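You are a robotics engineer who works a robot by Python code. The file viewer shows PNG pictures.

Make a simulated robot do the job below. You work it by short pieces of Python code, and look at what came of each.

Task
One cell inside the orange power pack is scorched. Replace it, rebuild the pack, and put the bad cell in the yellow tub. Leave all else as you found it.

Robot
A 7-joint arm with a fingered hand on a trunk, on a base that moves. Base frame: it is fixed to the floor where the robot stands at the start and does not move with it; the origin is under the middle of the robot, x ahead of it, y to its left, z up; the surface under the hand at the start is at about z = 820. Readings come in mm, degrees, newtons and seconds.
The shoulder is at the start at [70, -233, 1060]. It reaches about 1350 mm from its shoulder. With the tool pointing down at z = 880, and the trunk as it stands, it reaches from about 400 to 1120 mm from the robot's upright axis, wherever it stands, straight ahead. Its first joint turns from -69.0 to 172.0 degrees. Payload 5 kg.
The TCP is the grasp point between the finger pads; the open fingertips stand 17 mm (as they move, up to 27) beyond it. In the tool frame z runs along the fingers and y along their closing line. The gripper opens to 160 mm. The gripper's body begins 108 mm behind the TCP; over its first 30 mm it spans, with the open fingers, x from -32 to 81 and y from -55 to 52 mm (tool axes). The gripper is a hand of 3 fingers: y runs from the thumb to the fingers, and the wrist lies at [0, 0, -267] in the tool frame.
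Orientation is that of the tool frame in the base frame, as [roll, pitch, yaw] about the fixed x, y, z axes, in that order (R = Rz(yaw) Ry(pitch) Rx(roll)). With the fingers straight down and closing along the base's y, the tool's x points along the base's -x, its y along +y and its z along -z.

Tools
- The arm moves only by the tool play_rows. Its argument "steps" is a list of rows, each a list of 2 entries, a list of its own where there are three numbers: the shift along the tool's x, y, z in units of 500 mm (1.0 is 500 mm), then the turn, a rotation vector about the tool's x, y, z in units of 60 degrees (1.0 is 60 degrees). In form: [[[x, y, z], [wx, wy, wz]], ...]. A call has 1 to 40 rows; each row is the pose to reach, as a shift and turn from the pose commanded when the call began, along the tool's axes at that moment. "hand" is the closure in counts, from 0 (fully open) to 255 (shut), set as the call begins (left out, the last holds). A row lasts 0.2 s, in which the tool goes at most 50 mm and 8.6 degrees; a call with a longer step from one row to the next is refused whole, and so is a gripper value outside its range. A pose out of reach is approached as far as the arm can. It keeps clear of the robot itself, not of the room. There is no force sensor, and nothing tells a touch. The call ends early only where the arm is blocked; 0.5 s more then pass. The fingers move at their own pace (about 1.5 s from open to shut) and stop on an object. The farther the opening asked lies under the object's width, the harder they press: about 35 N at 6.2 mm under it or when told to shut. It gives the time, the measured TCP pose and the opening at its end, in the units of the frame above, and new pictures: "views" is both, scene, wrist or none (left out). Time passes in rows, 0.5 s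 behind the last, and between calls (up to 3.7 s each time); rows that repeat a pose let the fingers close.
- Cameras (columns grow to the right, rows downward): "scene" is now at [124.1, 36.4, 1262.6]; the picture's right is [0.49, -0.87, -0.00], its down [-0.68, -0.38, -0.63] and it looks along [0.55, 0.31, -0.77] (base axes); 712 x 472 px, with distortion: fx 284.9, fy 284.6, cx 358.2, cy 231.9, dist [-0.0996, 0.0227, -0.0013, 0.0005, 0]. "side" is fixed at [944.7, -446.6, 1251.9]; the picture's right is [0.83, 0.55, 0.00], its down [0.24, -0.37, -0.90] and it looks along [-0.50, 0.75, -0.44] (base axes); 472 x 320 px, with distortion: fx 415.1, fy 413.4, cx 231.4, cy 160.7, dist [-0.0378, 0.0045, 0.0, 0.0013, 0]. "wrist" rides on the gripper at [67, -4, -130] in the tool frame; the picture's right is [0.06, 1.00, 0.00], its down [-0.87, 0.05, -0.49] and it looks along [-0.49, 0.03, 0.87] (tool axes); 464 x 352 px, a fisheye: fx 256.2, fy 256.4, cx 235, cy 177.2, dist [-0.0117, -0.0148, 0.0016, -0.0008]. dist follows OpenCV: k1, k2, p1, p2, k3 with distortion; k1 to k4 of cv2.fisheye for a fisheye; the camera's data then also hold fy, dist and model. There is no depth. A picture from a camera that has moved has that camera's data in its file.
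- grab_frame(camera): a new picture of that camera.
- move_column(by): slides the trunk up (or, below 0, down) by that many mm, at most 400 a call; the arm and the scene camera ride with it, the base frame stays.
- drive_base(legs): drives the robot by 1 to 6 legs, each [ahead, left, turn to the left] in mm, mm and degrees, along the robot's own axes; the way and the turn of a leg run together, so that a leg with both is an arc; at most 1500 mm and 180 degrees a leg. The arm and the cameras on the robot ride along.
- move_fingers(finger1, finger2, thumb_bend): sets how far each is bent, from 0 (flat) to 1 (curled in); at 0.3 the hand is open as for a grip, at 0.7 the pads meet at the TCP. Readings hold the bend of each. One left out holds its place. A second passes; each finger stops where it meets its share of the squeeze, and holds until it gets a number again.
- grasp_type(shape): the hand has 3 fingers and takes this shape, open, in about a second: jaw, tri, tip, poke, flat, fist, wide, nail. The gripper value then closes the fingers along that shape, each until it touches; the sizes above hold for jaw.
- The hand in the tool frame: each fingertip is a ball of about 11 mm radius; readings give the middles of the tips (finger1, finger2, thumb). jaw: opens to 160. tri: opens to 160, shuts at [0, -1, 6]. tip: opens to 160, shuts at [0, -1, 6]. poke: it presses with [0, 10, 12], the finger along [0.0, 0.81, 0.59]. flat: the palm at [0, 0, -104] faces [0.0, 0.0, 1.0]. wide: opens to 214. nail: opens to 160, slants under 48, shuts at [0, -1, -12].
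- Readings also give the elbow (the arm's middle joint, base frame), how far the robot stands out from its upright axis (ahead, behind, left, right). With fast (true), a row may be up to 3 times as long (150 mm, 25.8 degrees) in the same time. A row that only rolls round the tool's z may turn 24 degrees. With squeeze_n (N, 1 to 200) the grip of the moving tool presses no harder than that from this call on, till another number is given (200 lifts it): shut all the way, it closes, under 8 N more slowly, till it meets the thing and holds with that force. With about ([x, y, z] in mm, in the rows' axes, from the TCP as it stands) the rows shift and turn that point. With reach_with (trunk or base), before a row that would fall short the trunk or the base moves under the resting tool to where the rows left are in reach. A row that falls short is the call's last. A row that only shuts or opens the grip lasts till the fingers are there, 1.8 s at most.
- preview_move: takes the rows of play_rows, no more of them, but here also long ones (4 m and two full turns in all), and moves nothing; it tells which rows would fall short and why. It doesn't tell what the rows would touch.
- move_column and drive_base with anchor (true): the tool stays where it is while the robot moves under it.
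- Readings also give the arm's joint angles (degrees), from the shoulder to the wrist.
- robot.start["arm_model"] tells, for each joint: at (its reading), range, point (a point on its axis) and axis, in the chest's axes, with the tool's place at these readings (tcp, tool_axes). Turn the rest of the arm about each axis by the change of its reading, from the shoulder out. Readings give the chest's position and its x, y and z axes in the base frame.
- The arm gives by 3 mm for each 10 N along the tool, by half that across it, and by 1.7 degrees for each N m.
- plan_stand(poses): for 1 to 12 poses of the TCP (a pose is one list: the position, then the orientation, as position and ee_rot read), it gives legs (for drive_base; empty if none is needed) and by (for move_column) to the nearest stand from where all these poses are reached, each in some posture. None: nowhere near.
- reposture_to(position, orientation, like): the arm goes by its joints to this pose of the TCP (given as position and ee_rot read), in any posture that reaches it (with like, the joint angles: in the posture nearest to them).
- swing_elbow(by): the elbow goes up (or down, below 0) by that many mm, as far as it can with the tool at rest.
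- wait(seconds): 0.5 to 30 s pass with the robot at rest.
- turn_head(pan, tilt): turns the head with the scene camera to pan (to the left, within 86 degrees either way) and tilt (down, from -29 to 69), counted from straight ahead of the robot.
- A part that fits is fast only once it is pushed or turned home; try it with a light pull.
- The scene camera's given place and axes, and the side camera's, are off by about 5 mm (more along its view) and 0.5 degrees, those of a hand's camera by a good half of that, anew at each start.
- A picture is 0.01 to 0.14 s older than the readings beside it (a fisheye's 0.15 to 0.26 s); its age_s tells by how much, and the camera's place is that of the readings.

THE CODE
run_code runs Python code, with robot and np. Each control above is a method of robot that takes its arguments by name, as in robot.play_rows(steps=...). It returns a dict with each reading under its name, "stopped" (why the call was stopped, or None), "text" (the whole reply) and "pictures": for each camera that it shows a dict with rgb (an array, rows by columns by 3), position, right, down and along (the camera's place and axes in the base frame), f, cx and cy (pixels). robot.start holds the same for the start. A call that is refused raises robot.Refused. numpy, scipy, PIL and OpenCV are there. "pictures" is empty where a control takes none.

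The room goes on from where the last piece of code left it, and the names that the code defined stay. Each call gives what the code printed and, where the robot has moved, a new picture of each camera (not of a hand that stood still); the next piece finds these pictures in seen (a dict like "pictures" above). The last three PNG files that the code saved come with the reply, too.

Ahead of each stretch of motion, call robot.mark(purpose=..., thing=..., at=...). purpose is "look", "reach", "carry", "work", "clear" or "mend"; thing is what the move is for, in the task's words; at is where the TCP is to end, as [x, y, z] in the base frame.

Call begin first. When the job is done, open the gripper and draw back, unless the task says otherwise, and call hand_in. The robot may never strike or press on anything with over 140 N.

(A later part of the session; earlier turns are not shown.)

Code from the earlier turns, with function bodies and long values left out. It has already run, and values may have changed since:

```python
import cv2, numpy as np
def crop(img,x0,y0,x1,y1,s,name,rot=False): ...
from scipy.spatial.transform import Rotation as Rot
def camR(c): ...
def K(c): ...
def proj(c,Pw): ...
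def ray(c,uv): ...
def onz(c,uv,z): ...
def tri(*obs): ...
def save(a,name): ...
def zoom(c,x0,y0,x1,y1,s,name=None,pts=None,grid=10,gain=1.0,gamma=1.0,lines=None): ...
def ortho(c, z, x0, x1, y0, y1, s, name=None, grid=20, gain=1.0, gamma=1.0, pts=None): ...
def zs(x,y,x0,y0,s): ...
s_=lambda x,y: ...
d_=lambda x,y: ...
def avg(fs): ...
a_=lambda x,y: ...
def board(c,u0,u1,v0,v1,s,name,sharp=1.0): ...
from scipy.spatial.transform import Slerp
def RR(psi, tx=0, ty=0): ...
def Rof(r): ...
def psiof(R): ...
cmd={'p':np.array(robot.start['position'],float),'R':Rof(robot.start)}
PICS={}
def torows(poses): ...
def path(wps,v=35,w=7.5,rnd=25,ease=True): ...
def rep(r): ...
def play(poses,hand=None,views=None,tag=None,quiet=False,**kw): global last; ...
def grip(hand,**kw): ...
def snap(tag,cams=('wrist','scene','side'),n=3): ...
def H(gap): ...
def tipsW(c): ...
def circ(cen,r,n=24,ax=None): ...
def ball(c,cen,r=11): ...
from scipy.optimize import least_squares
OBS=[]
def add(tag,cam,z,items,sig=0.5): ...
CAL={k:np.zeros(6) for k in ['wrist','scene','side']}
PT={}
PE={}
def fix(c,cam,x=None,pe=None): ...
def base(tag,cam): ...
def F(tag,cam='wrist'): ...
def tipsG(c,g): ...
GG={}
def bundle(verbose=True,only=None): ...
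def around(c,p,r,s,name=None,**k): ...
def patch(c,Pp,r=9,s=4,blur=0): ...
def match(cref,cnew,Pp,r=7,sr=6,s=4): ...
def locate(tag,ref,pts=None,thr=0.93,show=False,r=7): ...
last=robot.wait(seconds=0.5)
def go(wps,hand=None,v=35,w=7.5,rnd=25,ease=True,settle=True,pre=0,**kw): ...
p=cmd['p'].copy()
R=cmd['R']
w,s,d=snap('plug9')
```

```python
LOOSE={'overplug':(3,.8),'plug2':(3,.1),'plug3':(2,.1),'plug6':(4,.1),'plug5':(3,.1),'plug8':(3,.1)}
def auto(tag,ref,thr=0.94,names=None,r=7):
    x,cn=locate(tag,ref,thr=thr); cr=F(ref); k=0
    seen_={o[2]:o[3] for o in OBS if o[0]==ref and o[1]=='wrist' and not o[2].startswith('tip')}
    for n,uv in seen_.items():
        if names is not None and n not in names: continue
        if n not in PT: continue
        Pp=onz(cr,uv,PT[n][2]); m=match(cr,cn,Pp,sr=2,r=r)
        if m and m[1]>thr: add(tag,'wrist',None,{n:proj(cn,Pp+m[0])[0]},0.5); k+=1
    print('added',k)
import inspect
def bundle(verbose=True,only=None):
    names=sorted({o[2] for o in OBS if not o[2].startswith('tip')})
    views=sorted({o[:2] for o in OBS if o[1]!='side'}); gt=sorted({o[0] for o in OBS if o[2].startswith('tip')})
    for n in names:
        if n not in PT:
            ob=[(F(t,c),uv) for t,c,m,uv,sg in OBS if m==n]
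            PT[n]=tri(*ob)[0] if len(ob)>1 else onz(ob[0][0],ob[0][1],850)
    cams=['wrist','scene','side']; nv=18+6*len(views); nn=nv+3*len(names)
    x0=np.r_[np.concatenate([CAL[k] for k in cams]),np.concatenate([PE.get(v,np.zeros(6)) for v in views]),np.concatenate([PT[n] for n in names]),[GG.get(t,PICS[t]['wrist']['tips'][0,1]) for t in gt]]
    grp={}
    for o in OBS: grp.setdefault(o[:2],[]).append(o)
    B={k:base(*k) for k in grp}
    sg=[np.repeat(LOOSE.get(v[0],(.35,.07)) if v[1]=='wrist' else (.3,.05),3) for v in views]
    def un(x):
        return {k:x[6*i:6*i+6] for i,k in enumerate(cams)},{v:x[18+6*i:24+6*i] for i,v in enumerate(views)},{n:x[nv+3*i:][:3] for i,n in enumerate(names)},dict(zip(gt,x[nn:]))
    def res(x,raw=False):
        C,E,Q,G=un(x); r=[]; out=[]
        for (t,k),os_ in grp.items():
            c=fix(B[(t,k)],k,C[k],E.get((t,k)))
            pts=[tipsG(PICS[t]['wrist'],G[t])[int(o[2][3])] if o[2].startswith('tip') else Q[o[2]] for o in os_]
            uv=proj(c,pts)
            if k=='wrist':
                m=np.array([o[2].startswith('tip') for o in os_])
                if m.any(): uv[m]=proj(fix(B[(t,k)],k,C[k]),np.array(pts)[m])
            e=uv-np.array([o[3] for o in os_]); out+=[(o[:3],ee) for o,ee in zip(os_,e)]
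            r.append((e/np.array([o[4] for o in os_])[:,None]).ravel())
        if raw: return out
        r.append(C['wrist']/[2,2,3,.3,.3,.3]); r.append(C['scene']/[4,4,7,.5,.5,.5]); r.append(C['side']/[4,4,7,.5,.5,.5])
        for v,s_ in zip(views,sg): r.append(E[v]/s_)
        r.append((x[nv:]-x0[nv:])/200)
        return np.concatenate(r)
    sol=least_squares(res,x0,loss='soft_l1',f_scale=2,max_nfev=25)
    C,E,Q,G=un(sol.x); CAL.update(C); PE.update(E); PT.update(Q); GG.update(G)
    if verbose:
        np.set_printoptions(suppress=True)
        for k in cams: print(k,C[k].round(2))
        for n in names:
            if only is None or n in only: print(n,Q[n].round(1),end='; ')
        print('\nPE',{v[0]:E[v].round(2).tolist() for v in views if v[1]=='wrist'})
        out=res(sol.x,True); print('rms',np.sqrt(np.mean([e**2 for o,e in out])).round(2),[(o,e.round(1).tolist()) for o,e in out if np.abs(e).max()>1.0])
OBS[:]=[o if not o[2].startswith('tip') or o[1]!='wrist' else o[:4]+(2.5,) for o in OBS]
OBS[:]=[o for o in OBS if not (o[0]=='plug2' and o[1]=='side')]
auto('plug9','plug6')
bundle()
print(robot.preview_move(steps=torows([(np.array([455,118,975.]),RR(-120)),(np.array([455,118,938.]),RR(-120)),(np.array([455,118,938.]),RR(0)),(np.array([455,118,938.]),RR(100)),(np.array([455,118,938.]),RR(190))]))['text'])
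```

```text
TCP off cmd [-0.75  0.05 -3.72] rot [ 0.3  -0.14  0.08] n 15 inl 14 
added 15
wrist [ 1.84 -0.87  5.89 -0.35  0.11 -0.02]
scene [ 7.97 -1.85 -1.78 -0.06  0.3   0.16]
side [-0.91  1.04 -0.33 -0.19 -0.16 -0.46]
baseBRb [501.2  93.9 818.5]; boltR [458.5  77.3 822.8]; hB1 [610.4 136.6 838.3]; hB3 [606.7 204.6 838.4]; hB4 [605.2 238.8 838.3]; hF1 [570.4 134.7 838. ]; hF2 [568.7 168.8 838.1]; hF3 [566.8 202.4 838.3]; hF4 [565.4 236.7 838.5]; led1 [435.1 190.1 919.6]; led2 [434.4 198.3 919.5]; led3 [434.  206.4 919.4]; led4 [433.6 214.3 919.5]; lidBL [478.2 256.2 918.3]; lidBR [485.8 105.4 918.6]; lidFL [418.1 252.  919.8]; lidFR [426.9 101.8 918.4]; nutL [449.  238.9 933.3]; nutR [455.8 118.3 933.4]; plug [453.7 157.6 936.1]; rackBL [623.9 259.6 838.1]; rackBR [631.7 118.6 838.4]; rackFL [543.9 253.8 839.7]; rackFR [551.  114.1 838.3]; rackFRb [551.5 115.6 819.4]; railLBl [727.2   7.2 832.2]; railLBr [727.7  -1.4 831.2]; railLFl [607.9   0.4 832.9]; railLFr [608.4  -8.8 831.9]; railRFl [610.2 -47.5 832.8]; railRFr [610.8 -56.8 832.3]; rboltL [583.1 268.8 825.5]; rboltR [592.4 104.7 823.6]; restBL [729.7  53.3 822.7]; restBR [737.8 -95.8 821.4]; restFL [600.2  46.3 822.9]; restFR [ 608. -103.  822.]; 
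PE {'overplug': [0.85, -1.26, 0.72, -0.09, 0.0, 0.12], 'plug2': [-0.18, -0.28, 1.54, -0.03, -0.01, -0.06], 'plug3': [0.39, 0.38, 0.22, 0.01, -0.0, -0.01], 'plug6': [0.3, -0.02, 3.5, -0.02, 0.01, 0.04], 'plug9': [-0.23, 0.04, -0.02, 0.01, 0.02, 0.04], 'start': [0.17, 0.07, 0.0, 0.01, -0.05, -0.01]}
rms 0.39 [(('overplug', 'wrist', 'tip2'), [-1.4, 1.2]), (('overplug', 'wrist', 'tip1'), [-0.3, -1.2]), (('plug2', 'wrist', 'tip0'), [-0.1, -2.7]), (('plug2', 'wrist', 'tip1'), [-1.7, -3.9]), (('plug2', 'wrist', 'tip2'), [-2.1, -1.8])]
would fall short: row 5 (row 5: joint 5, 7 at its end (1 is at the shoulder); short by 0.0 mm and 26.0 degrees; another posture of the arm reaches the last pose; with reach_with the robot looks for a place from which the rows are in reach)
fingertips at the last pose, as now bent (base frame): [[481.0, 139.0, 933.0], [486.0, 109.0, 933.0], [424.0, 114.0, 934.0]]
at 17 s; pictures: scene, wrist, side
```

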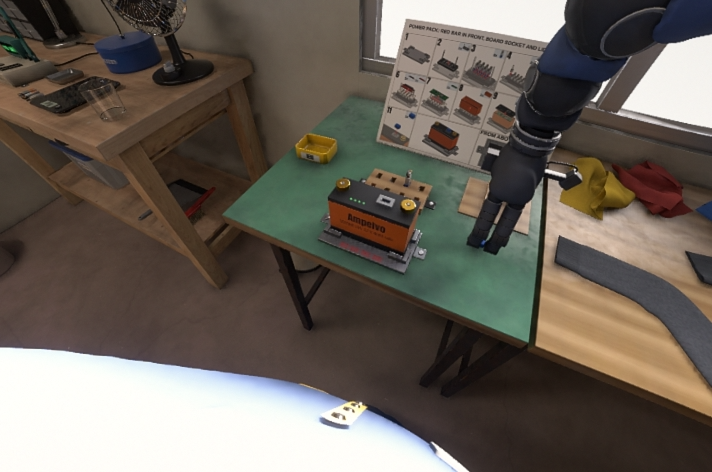

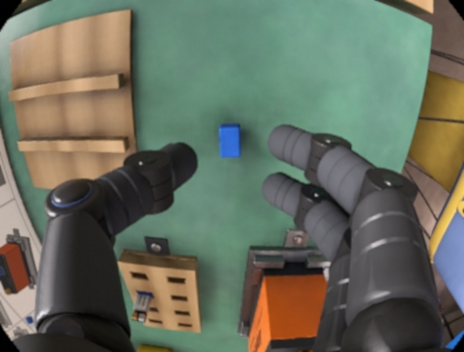

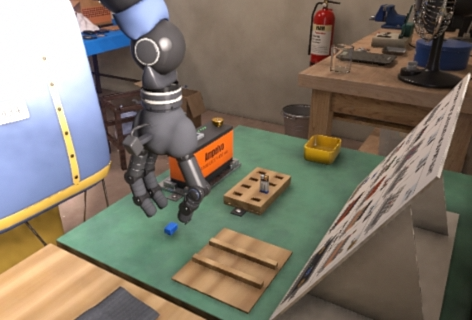

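```python
robot.mark(purpose="reach",thing="left thumb nut of the power pack",at=[449,239,937])
wps=[((520,10,950),RR(-12)),((460,200,990),RR(-95)),((449,239,985),RR(-112)),((449,239,960),RR(-115),15)]
print(robot.preview_move(steps=torows(path(wps,rnd=40)))['text'])
go(wps,hand=H(48),rnd=40,tag='nutL1')
w,s,d=snap('nutL1')
zoom(F('nutL1'),60,0,400,300,4,'a.png',gamma=0.7,pts=list(PT.values()))
```

```text
every row is in reach
fingertips at the last pose, as now bent (base frame): [[448.0, 273.0, 955.0], [475.0, 261.0, 955.0], [435.0, 212.0, 956.0]]
t 21.0 pos [448.9, 240.7, 960.7] psi -115.2 err [-0.1  1.7  0.7] [-0.09  0.04 -0.2 ] gap 48.5 tips [[15.9, 36.0, 6.2], [-14.5, 34.6, 5.1], [0.3, -36.0, 4.9]] J [131.4, -1.3, -94.2, 114.6, -65.9, 34.9, 147.0]
at 21 s; pictures: scene, wrist, side, a.png
```

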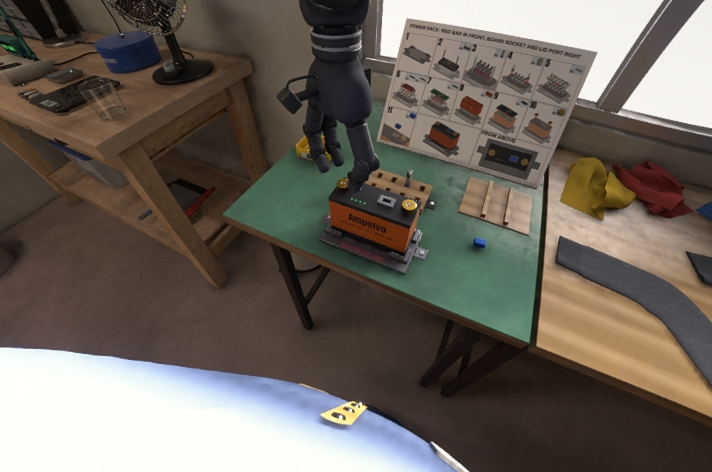

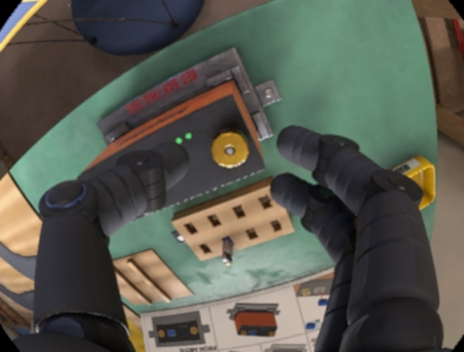

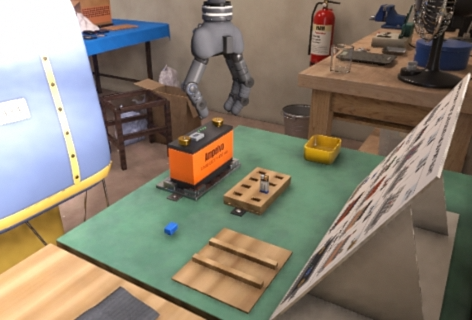

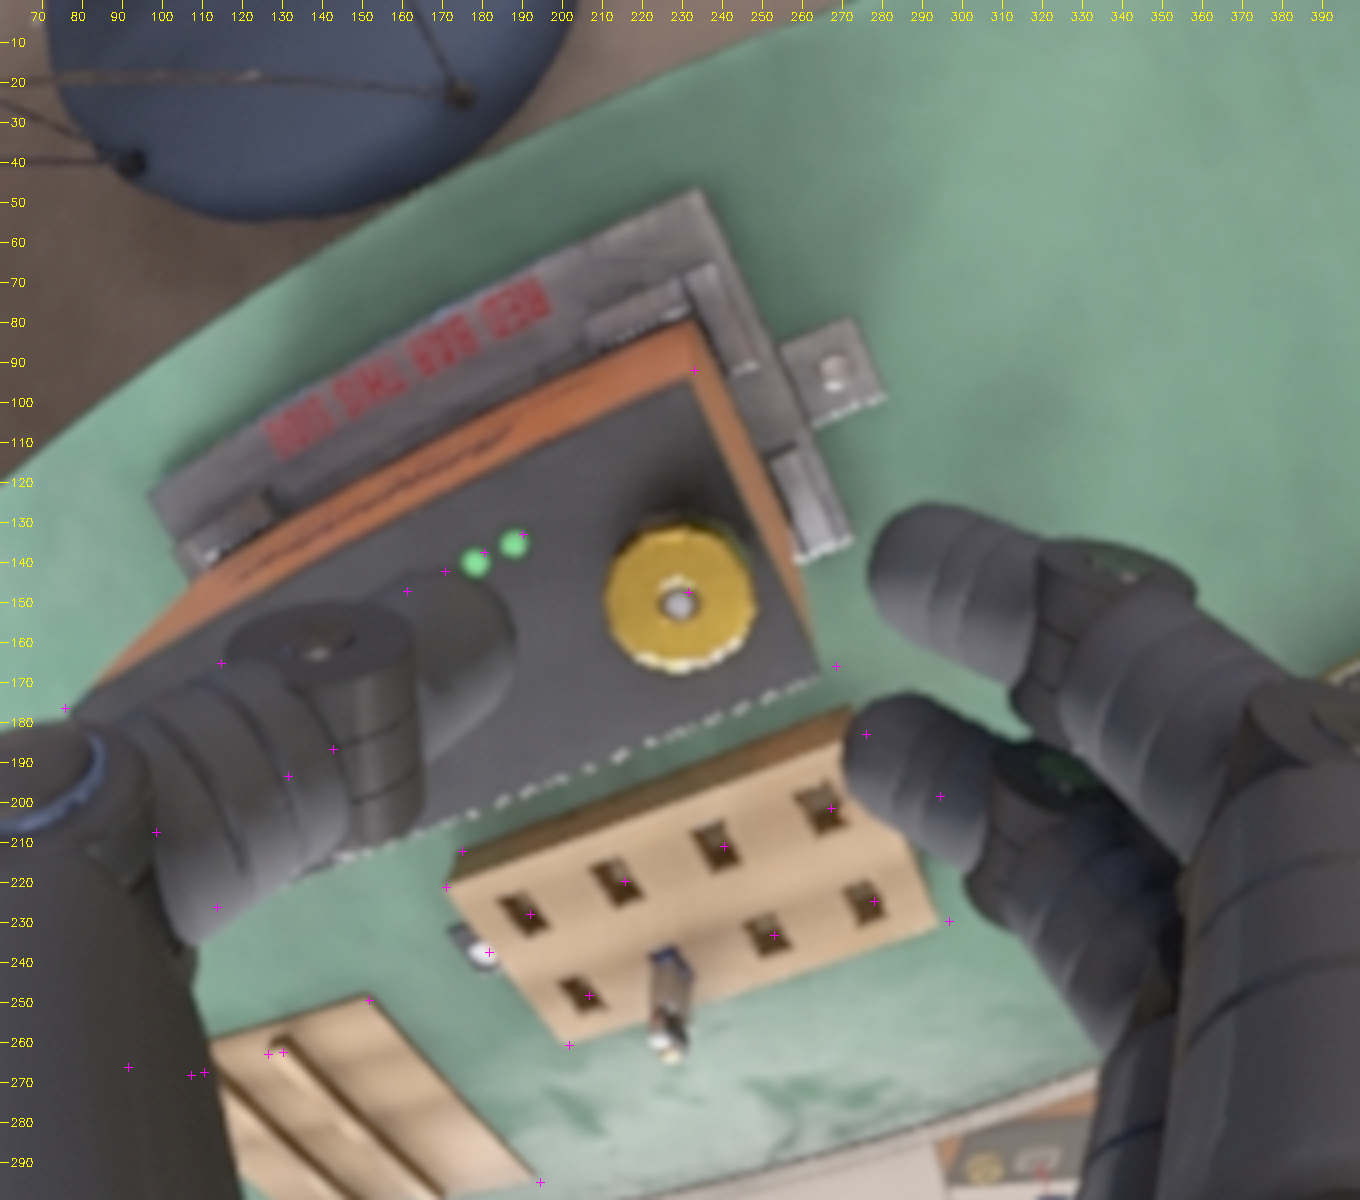

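```python
add('nutL1','wrist',(60,0,4),dict(nutL=(679,602),led4=(514,544),led3=(476,562),lidFL=(690,377),lidBL=(822,677),hF1=(524,914),hF2=(617,883),hF3=(716,846),hF4=(821,808),hB1=(582,994),hB3=(767,935),hB4=(865,903),rboltR=(483,952),rackBR=(563,1043),rackBL=(939,922),restFL=(367,994),restBL=(537,1180),rackFR=(446,884)))
bundle()
```

```text
wrist [ 1.31 -1.63  4.64 -0.54  0.26 -0.16]
scene [10.62 -2.64 -1.5  -0.07  0.16  0.17]
side [-0.16  2.84  1.37 -0.02 -0.26 -0.54]
baseBRb [501.1  93.3 819.6]; boltR [459.   76.5 824.2]; hB1 [610.  135.7 839.7]; hB3 [606.1 203.5 840. ]; hB4 [604.5 237.2 840.3]; hF1 [570.2 133.7 839.5]; hF2 [568.4 167.6 839.8]; hF3 [566.3 201.1 840. ]; hF4 [564.7 235.2 840.2]; led1 [435.6 188.7 920.8]; led2 [434.9 196.8 920.7]; led3 [434.5 204.8 920.8]; led4 [434.1 212.6 921.1]; lidBL [478.4 253.8 920.4]; lidBR [486.3 104.3 919.7]; lidFL [418.5 251.1 920.3]; lidFR [427.7 100.7 919.5]; nutL [449.4 237.4 934.5]; nutR [456.4 117.1 934.5]; plug [454.3 156.3 937.2]; rackBL [623.1 257.9 839.9]; rackBR [631.3 117.9 839.6]; rackFL [543.4 252.9 841.3]; rackFR [551.  114.1 839. ]; rackFRb [551.4 114.9 820.7]; railLBl [726.9   6.9 833.2]; railLBr [727.4  -1.6 832.2]; railLFl [608.1  -0.1 834. ]; railLFr [608.6  -9.4 833. ]; railRFl [610.5 -48.  833.9]; railRFr [611.1 -57.3 833.3]; rboltL [582.4 267.3 827.5]; rboltR [592.2 103.9 825. ]; restBL [729.5  53.1 823.8]; restBR [737.9 -95.9 822.5]; restFL [600.   46.1 823.1]; restFR [ 608.4 -103.2  823. ]; 
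PE {'nutL1': [0.02, 0.21, 0.18, 0.02, -0.06, 0.04], 'overplug': [1.33, -1.58, 0.28, -0.16, 0.07, 0.01], 'plug2': [0.11, -0.61, 1.08, -0.04, 0.02, -0.15], 'plug3': [0.7, 0.12, -0.08, 0.0, -0.01, -0.02], 'plug6': [0.45, 0.1, 3.37, -0.03, 0.01, 0.05], 'plug9': [-0.14, 0.09, -0.09, 0.0, 0.01, 0.03], 'start': [0.1, -0.1, -0.14, -0.04, -0.03, -0.02]}
rms 0.36 [(('overplug', 'wrist', 'tip2'), [-1.1, 1.7]), (('overplug', 'scene', 'tip2'), [-1.6, 0.8]), (('plug2', 'wrist', 'tip0'), [0.1, -1.7]), (('plug2', 'wrist', 'tip1'), [-1.7, -3.5]), (('plug2', 'wrist', 'tip2'), [-1.6, -1.3])]
at 21 s; pictures: none, as the robot has not moved
```

```python
NL=np.array([449.4,237.4,937.8])
go([(NL,RR(-115))],v=10,tag='nutL2')
w,s,d=snap('nutL2')
grip(255,squeeze_n=25,tag='nutLgrip')
w,s,d=snap('nutL3')
save(np.hstack([zoom(F(t),170,100,300,230,5,gamma=0.7,pts=[PT['nutL'],PT['led4'],PT['lidFL']]) for t in ['nutL2','nutL3']]),'a.png')
save(np.hstack([around(F('nutL3',k),NL,25,14,gamma=0.7) for k in ['side','scene']]),'b.png')
x,c=locate('nutL3','nutL2')
```

```text
t 22.0 pos [449.6, 238.6, 939.3] psi -115.2 err [0.2 1.2 1.5] [-0.   0.  -0.2] gap 48.5 tips [[15.9, 36.0, 6.2], [-14.5, 34.6, 5.1], [0.3, -36.0, 4.9]] J [130.3, -1.6, -95.4, 115.6, -64.8, 32.9, 147.8]  
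t 23.1 pos [449.4, 237.9, 938.5] psi -115.0 err [0.  0.5 0.7] [ 0.04  0.09 -0.  ] gap 28.2 tips [[15.0, 21.1, 6.0], [-14.1, 29.5, 7.5], [-0.2, -25.1, 3.4]] J [130.2, -1.6, -95.4, 115.7, -64.8, 32.9, 147.8]  
TCP off cmd [-0.03 -0.59 -1.57] rot [0.   0.05 0.09] n 19 inl 19
at 23 s; pictures: scene, wrist, side, a.png, b.png
```

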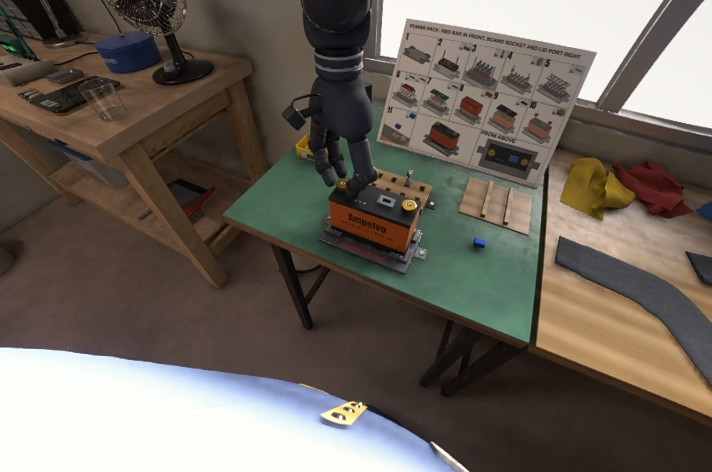

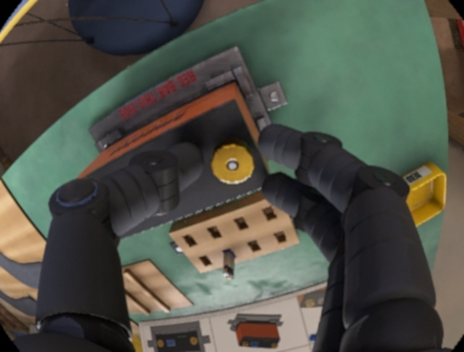

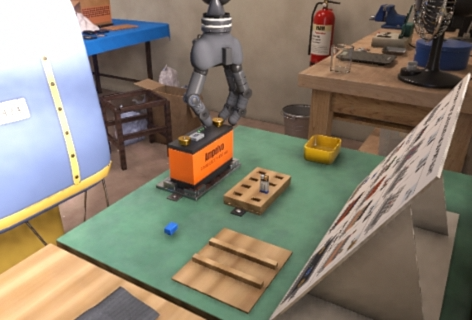

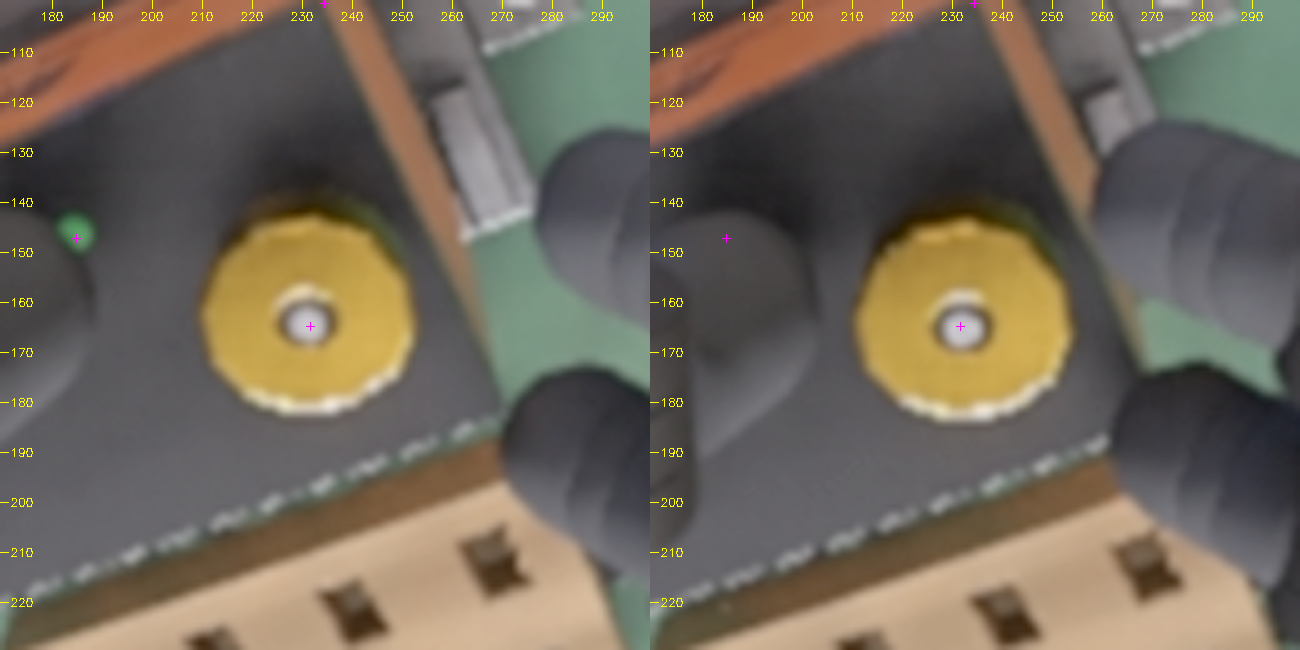

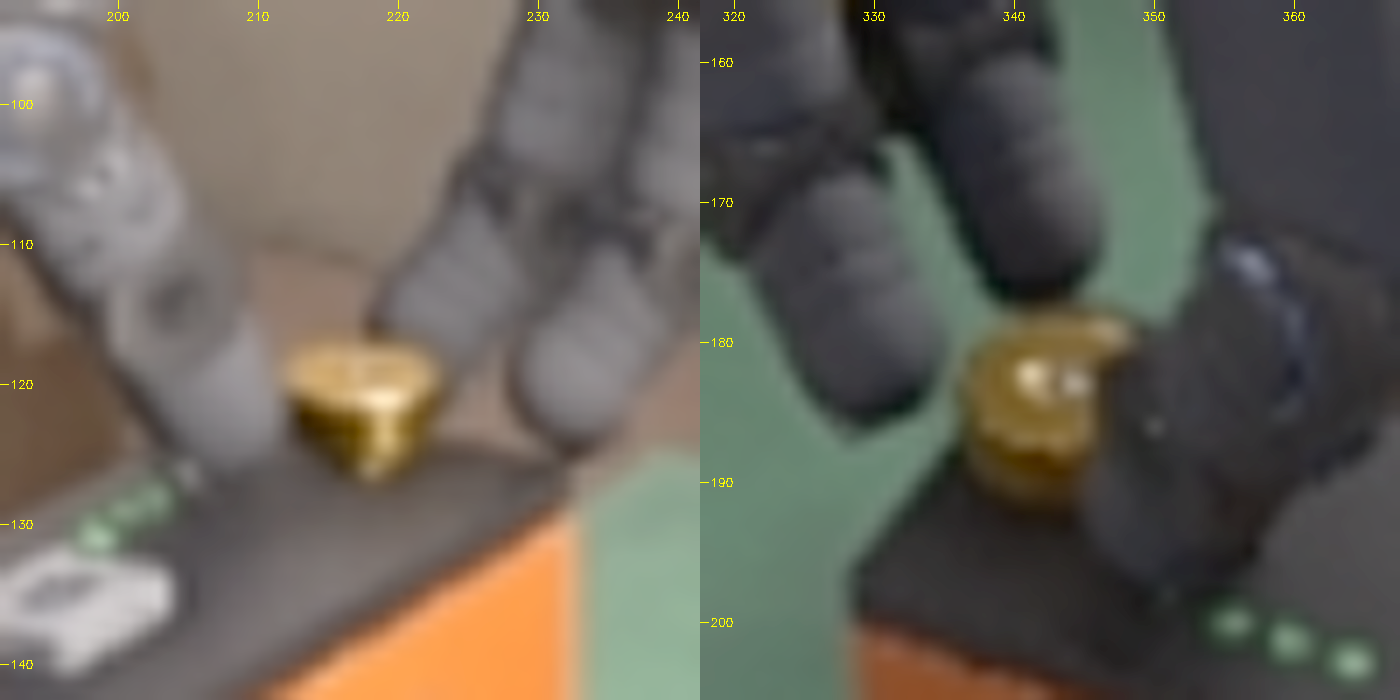

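```python
NL=np.array([449.4,237.4,939.5])
play([(NL,cmd['R'])]*4,hand=255,squeeze_n=25,tag='nutLgrip2')
w,s,d=snap('nutL4')
save(np.hstack([zoom(F(t),170,100,300,230,5,gamma=0.7,pts=[PT['nutL'],PT['led4'],PT['lidFL']]) for t in ['nutL3','nutL4']]),'a.png')
save(np.hstack([around(F('nutL4',k),NL,25,14,gamma=0.7) for k in ['side','scene']]),'b.png')
x,c=locate('nutL4','nutL1');x,c=locate('nutL3','nutL1');x,c=locate('nutL2','nutL1')
```

```text
t 24.4 pos [448.1, 236.5, 940.0] psi -115.1 err [-1.3 -0.9  0.5] [-0.22 -0.01 -0.1 ] gap 16.8 tips [[15.2, 15.3, 5.6], [-15.3, 16.9, 2.9], [0.2, -18.2, 4.1]] J [130.3, -1.5, -95.3, 115.7, -64.9, 33.0, 147.8]  
TCP off cmd [-0.68 -1.52 -1.79] rot [ 0.32 -0.34  0.01] n 15 inl 13 
TCP off cmd [ 0.63 -0.39 -1.18] rot [ 0.04 -0.05  0.02] n 18 inl 16 
TCP off cmd [0.62 0.22 0.51] rot [ 0.04 -0.1  -0.08] n 20 inl 20
at 24 s; pictures: scene, wrist, side, a.png, b.png
```

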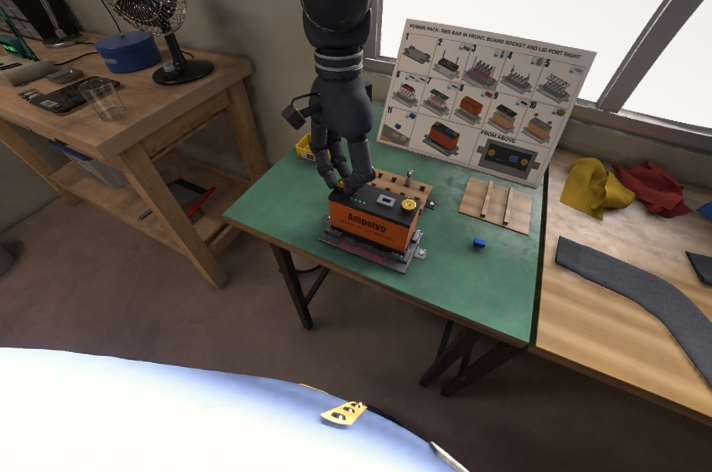

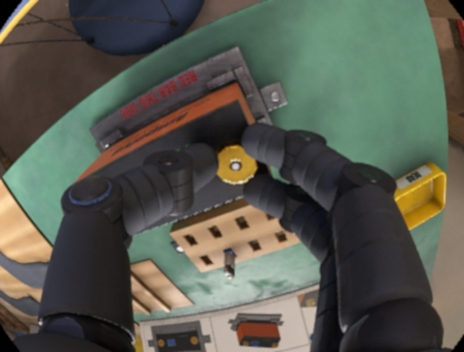

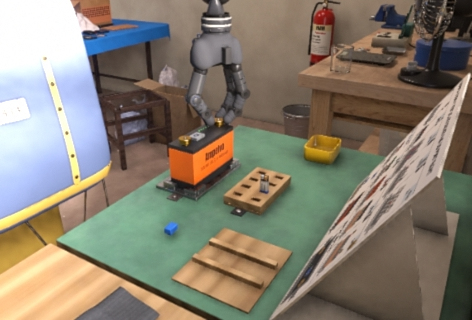

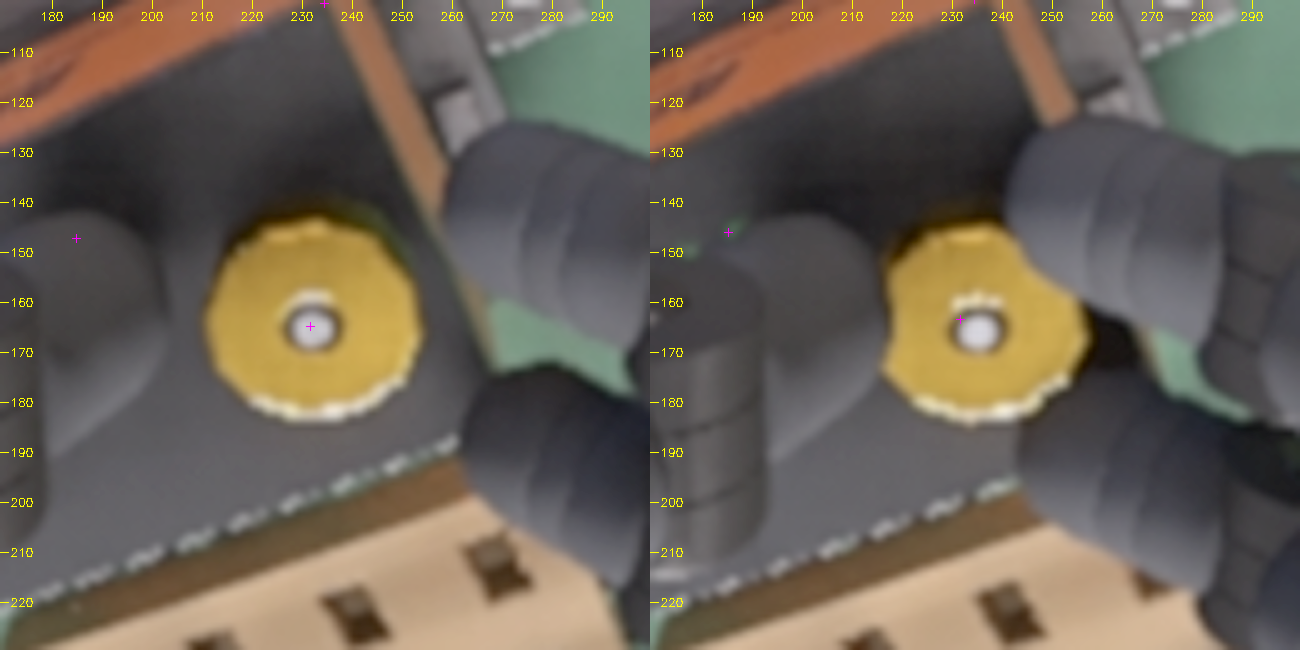

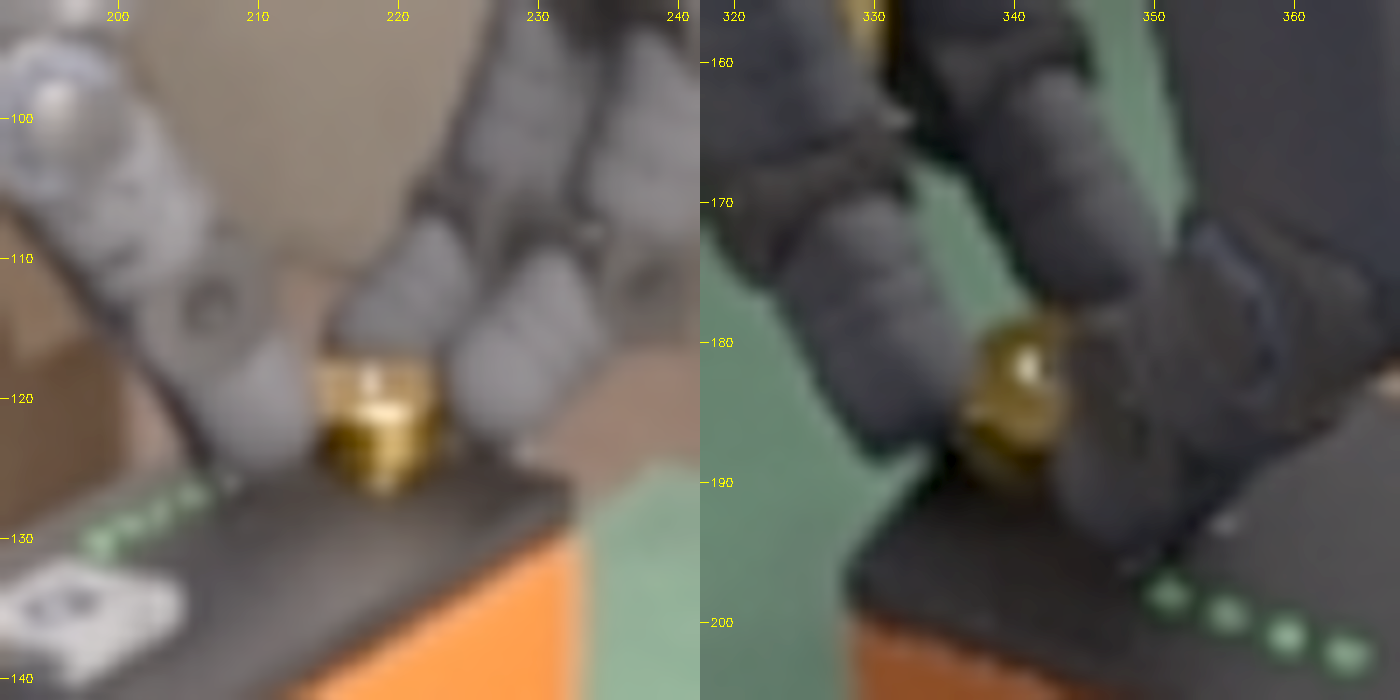

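```python
OFFY=2.2
def nutpose(ax,psi,z):
    R=RR(psi); return (np.array([ax[0],ax[1],z])-R[:,1]*OFFY,R)
def turn(ax,psi0,psi1,z0,z1,step=8.3,extra=2,**kw):
    n=int(np.ceil(abs(psi1-psi0)/step))
    t=np.r_[0.45/n,0.45/n+(1-.45/n)*np.arange(1,n+1)/n]
    ps=[nutpose(ax,psi0+(psi1-psi0)*a,z0+(z1-z0)*a) for a in t]
    return play(ps+[ps[-1]]*extra,**kw)
robot.mark(purpose="work",thing="left thumb nut of the power pack",at=[449,237,941])
turn(NL,-115,-25,939.5,940.5,tag='turnL1')
w,s,d=snap('nutL5')
save(np.hstack([zoom(F(t),170,100,300,230,5,gamma=0.7,pts=[PT['nutL'],PT['led4'],PT['lidFL']]) for t in ['nutL4','nutL5']]),'a.png')
save(np.hstack([around(F('nutL5',k),NL,25,14,gamma=0.7) for k in ['side','scene']]),'b.png')
x,c=locate('nutL5','plug2',show=True)
```

```text
t 27.3 pos [450.3, 237.4, 940.9] psi -24.9 err [-1.1  0.9  0.4] [-0.13 -0.05  0.1 ] gap 17.0 tips [[15.2, 15.3, 5.6], [-15.3, 16.9, 2.9], [0.0, -17.6, 3.6]] J [137.5, -2.3, -102.2, 116.3, -54.1, 35.7, 59.8]  
TCP off cmd [ 0.64 -2.22  3.04] rot [ 1.38  0.03 -0.02] n 7 inl 6 {'hB1': 0.4, 'hF1': 0.5, 'hF2': 0.1, 'led4': 0.1, 'rackBR': 0.2, 'rboltR': 0.1, 'rackFR': 0.7}
at 27 s; pictures: scene, wrist, side, a.png, b.png
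```

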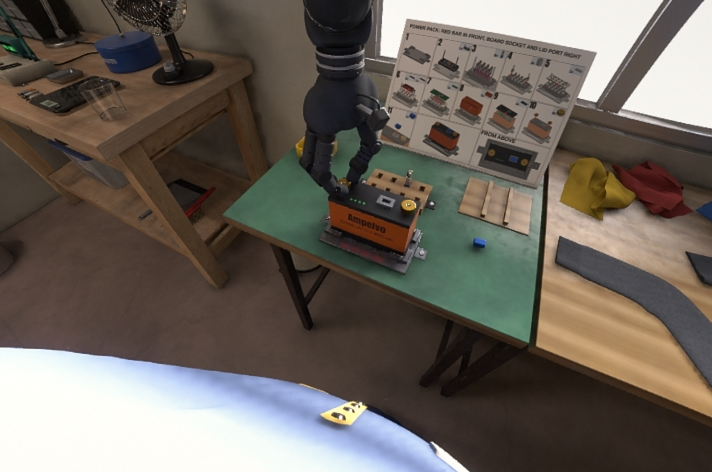

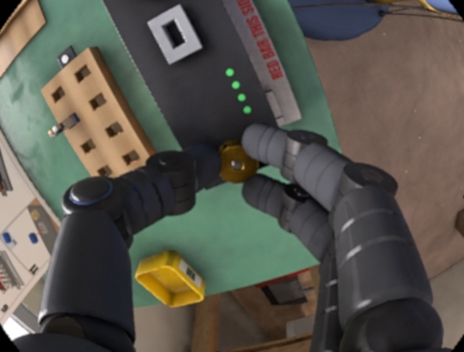

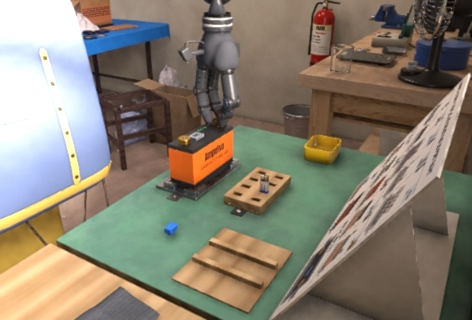

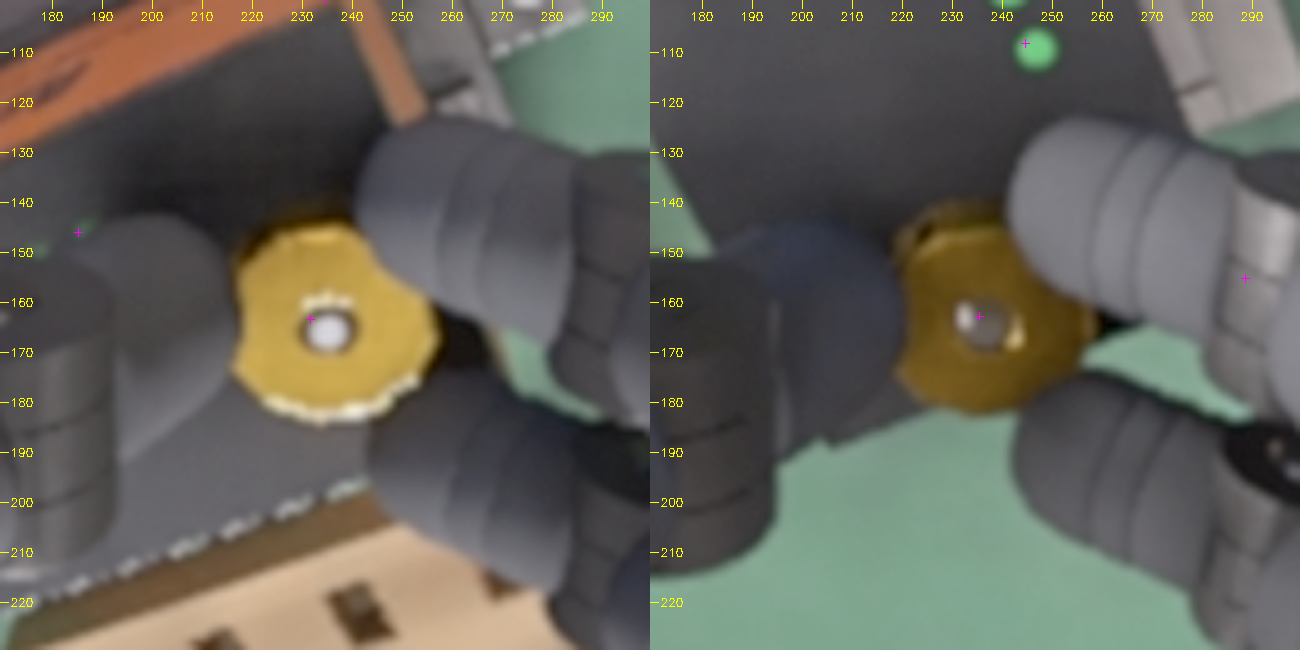

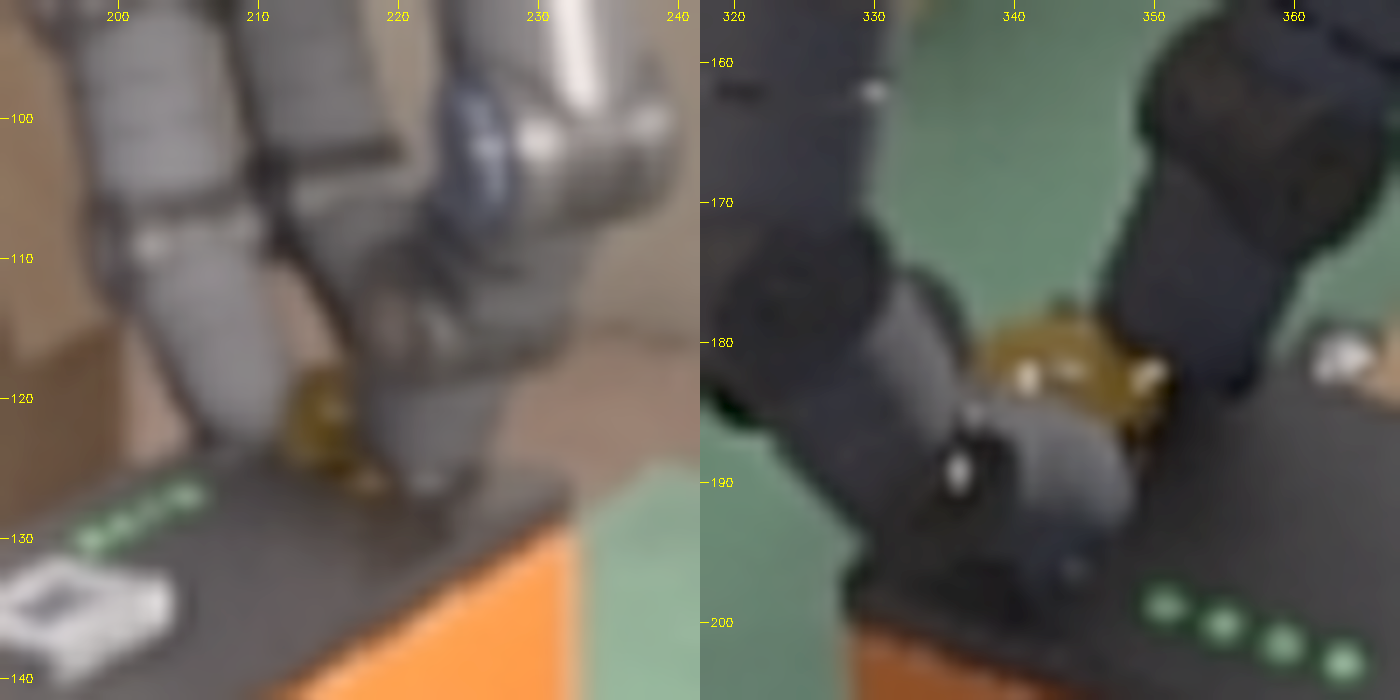

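```python
play([nutpose(NL,-25,z) for z in [942,943.5,944.5,944.5,944.5]],tag='pullL1')
w,s,d=snap('nutL6')
save(np.hstack([zoom(F(t),170,70,300,230,5,gamma=0.6,pts=[PT['nutL'],PT['led4'],PT['led3']]) for t in ['nutL5','nutL6']]),'a.png')
save(np.vstack([np.hstack([around(F(t,k),NL,25,11,gamma=0.7) for k in ['side','scene']]) for t in ['nutL5','nutL6']]),'b.png')
x,c=locate('nutL6','nutL5',show=True)
```

```text
t 28.6 pos [450.1, 237.6, 948.0] psi -24.9 err [-1.3  1.1  3.5] [-0.14  0.18  0.1 ] gap 12.4 tips [[15.5, 11.2, 5.3], [-14.9, 15.9, 3.4], [-0.1, -9.1, 1.3]] J [137.8, -2.1, -101.9, 116.0, -54.3, 36.4, 59.7]  
TCP off cmd [-1.92 -0.26  1.78] rot [-0.06 -0.16  0.06] n 18 inl 16 {'hB1': 0.3, 'hB3': 0.3, 'hF1': 0.4, 'hF2': 0.2, 'hF3': 0.0, 'hF4': 0.2, 'led1': 0.2, 'led2': 0.1, 'led3': 0.0, 'led4': 0.1, 'lidFL': 4.0, 'plug': 0.1, 'rackBL': 5.7, 'rackBR': 0.0, 'rboltR': 0.0, 'restFL': 0.1, 'rackFR': 0.1, 'rackFRb': 0.0}
at 29 s; pictures: scene, wrist, side, a.png, b.png
```

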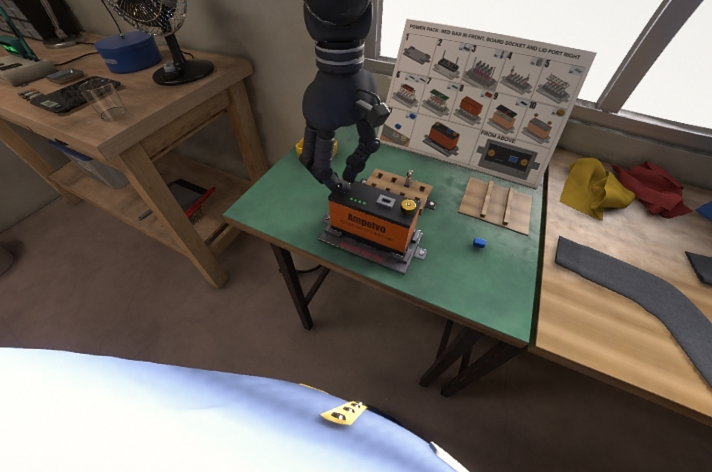

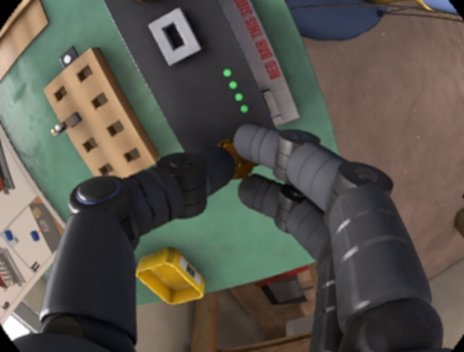

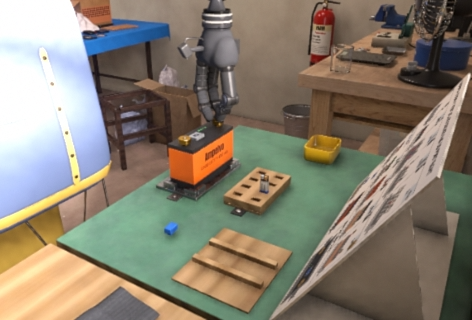

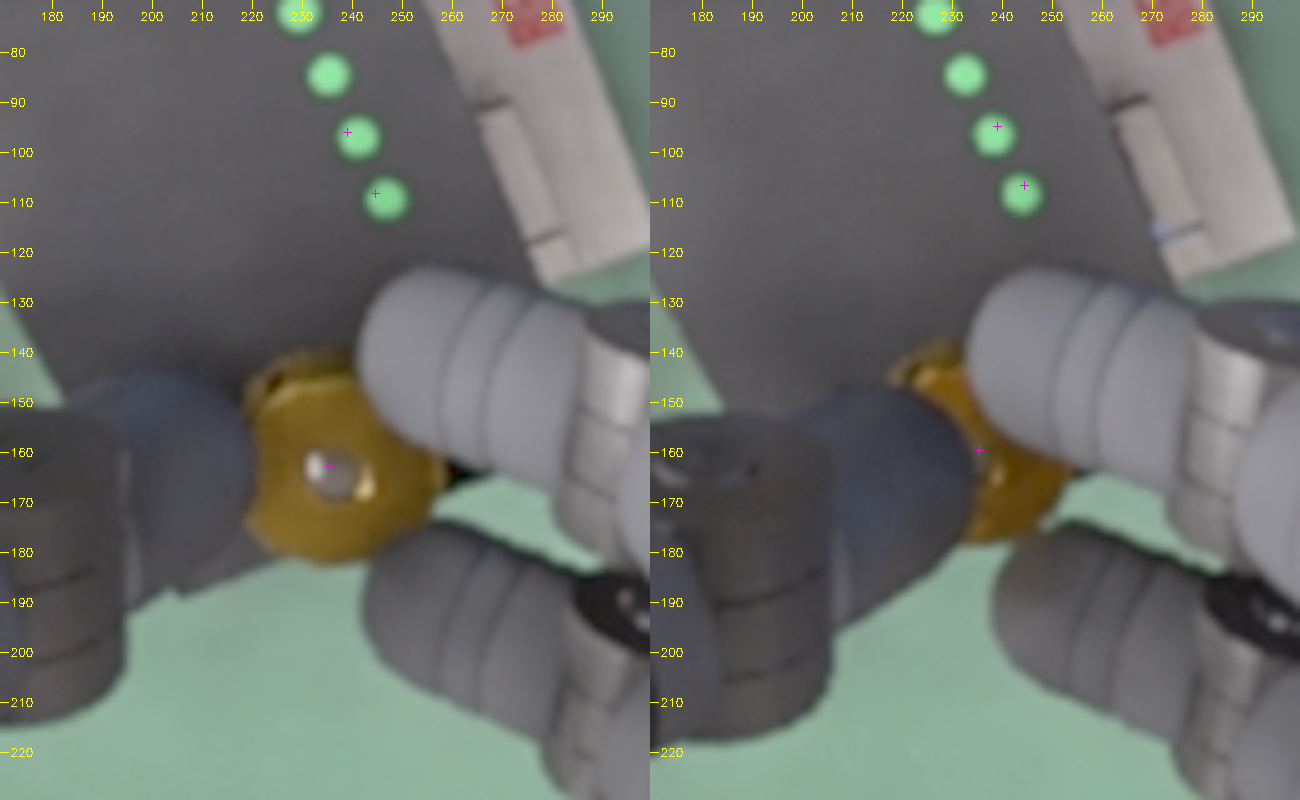

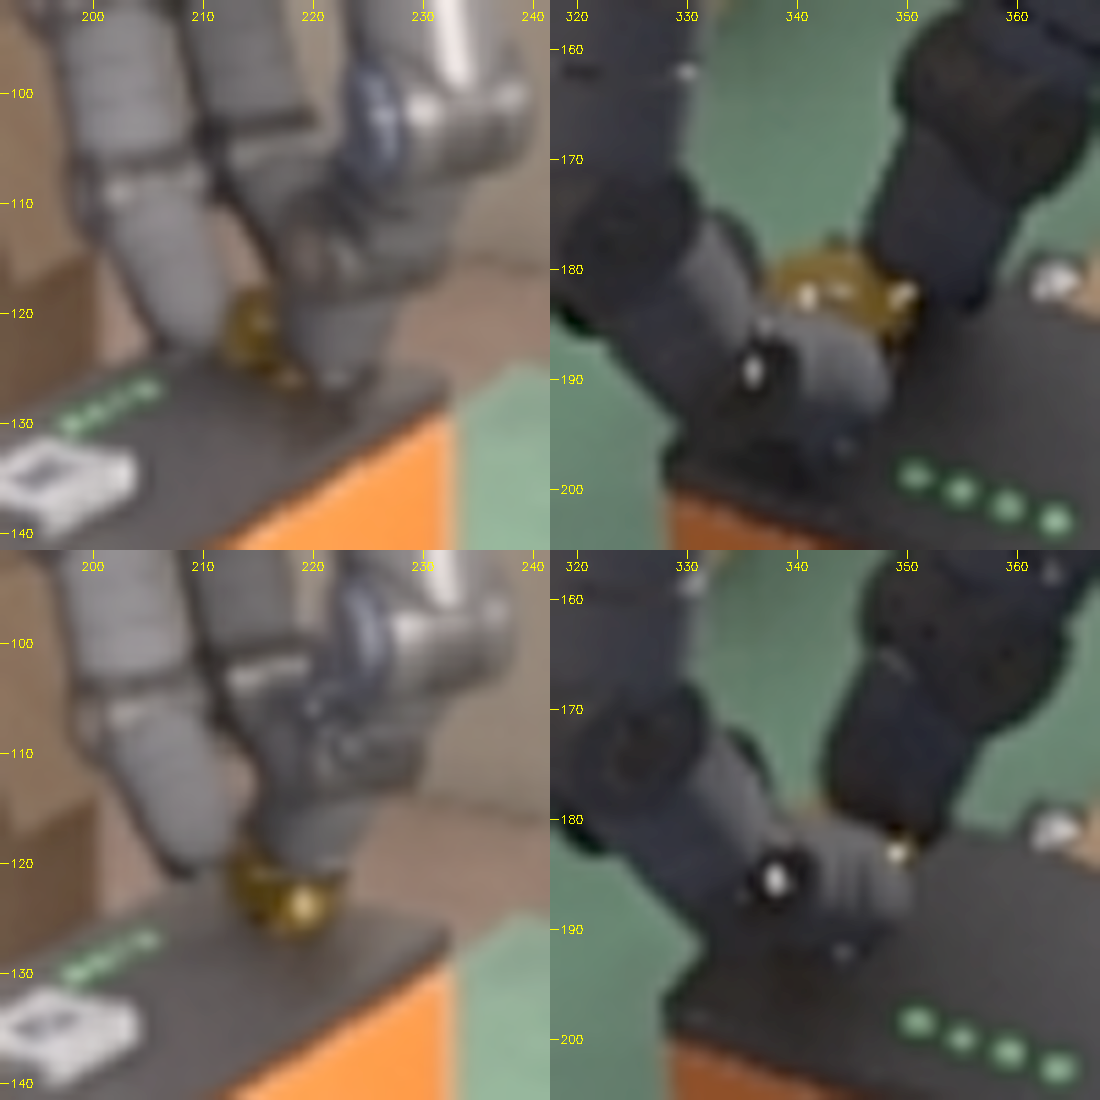

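```python
TX=-2.5
def nutpose(ax,psi,z):
    R=RR(psi,TX); y=RR(psi)[:,1]; return (np.array([ax[0],ax[1],z])-y*OFFY,R)
robot.mark(purpose="mend",thing="left thumb nut of the power pack",at=[451,237,938])
play([nutpose(NL,-25,z) for z in [944.5,944.5,944,941.5,939,938,938,938]],hand=H(38),tag='regripL')
w,s,d=snap('nutL7')
save(np.hstack([zoom(F(t),170,70,300,230,5,gamma=0.6,pts=[PT['nutL'],PT['led4'],PT['led3']]) for t in ['nutL2','nutL7']]),'a.png')
save(np.vstack([np.hstack([around(F(t,k),NL,25,11,gamma=0.7) for k in ['side','scene']]) for t in ['nutL2','nutL7']]),'b.png')
x,c=locate('nutL7','nutL5',show=True)
```

```text
t 30.4 pos [450.9, 237.6, 940.5] psi -25.2 err [-0.5  1.1  2.5] [-0.26 -0.32 -0.2 ] gap 38.6 tips [[15.1, 30.1, 5.7], [-15.3, 29.1, 5.9], [0.5, -31.4, 5.0]] J [136.1, -1.3, -102.1, 116.0, -53.6, 36.3, 59.8]  
TCP off cmd [-0.53  0.27  2.25] rot [ 0.04 -0.34 -0.3 ] n 16 inl 16 {'hB1': 0.1, 'hB3': 0.4, 'hF1': 0.1, 'hF2': 0.0, 'hF3': 0.2, 'led1': 0.1, 'led2': 0.0, 'led3': 0.1, 'led4': 0.1, 'nutL': 0.3, 'plug': 0.5, 'rackBR': 0.0, 'rboltR': 0.0, 'restFL': 0.1, 'rackFR': 0.2, 'rackFRb': 0.4}
at 30 s; pictures: scene, wrist, side, a.png, b.png
```

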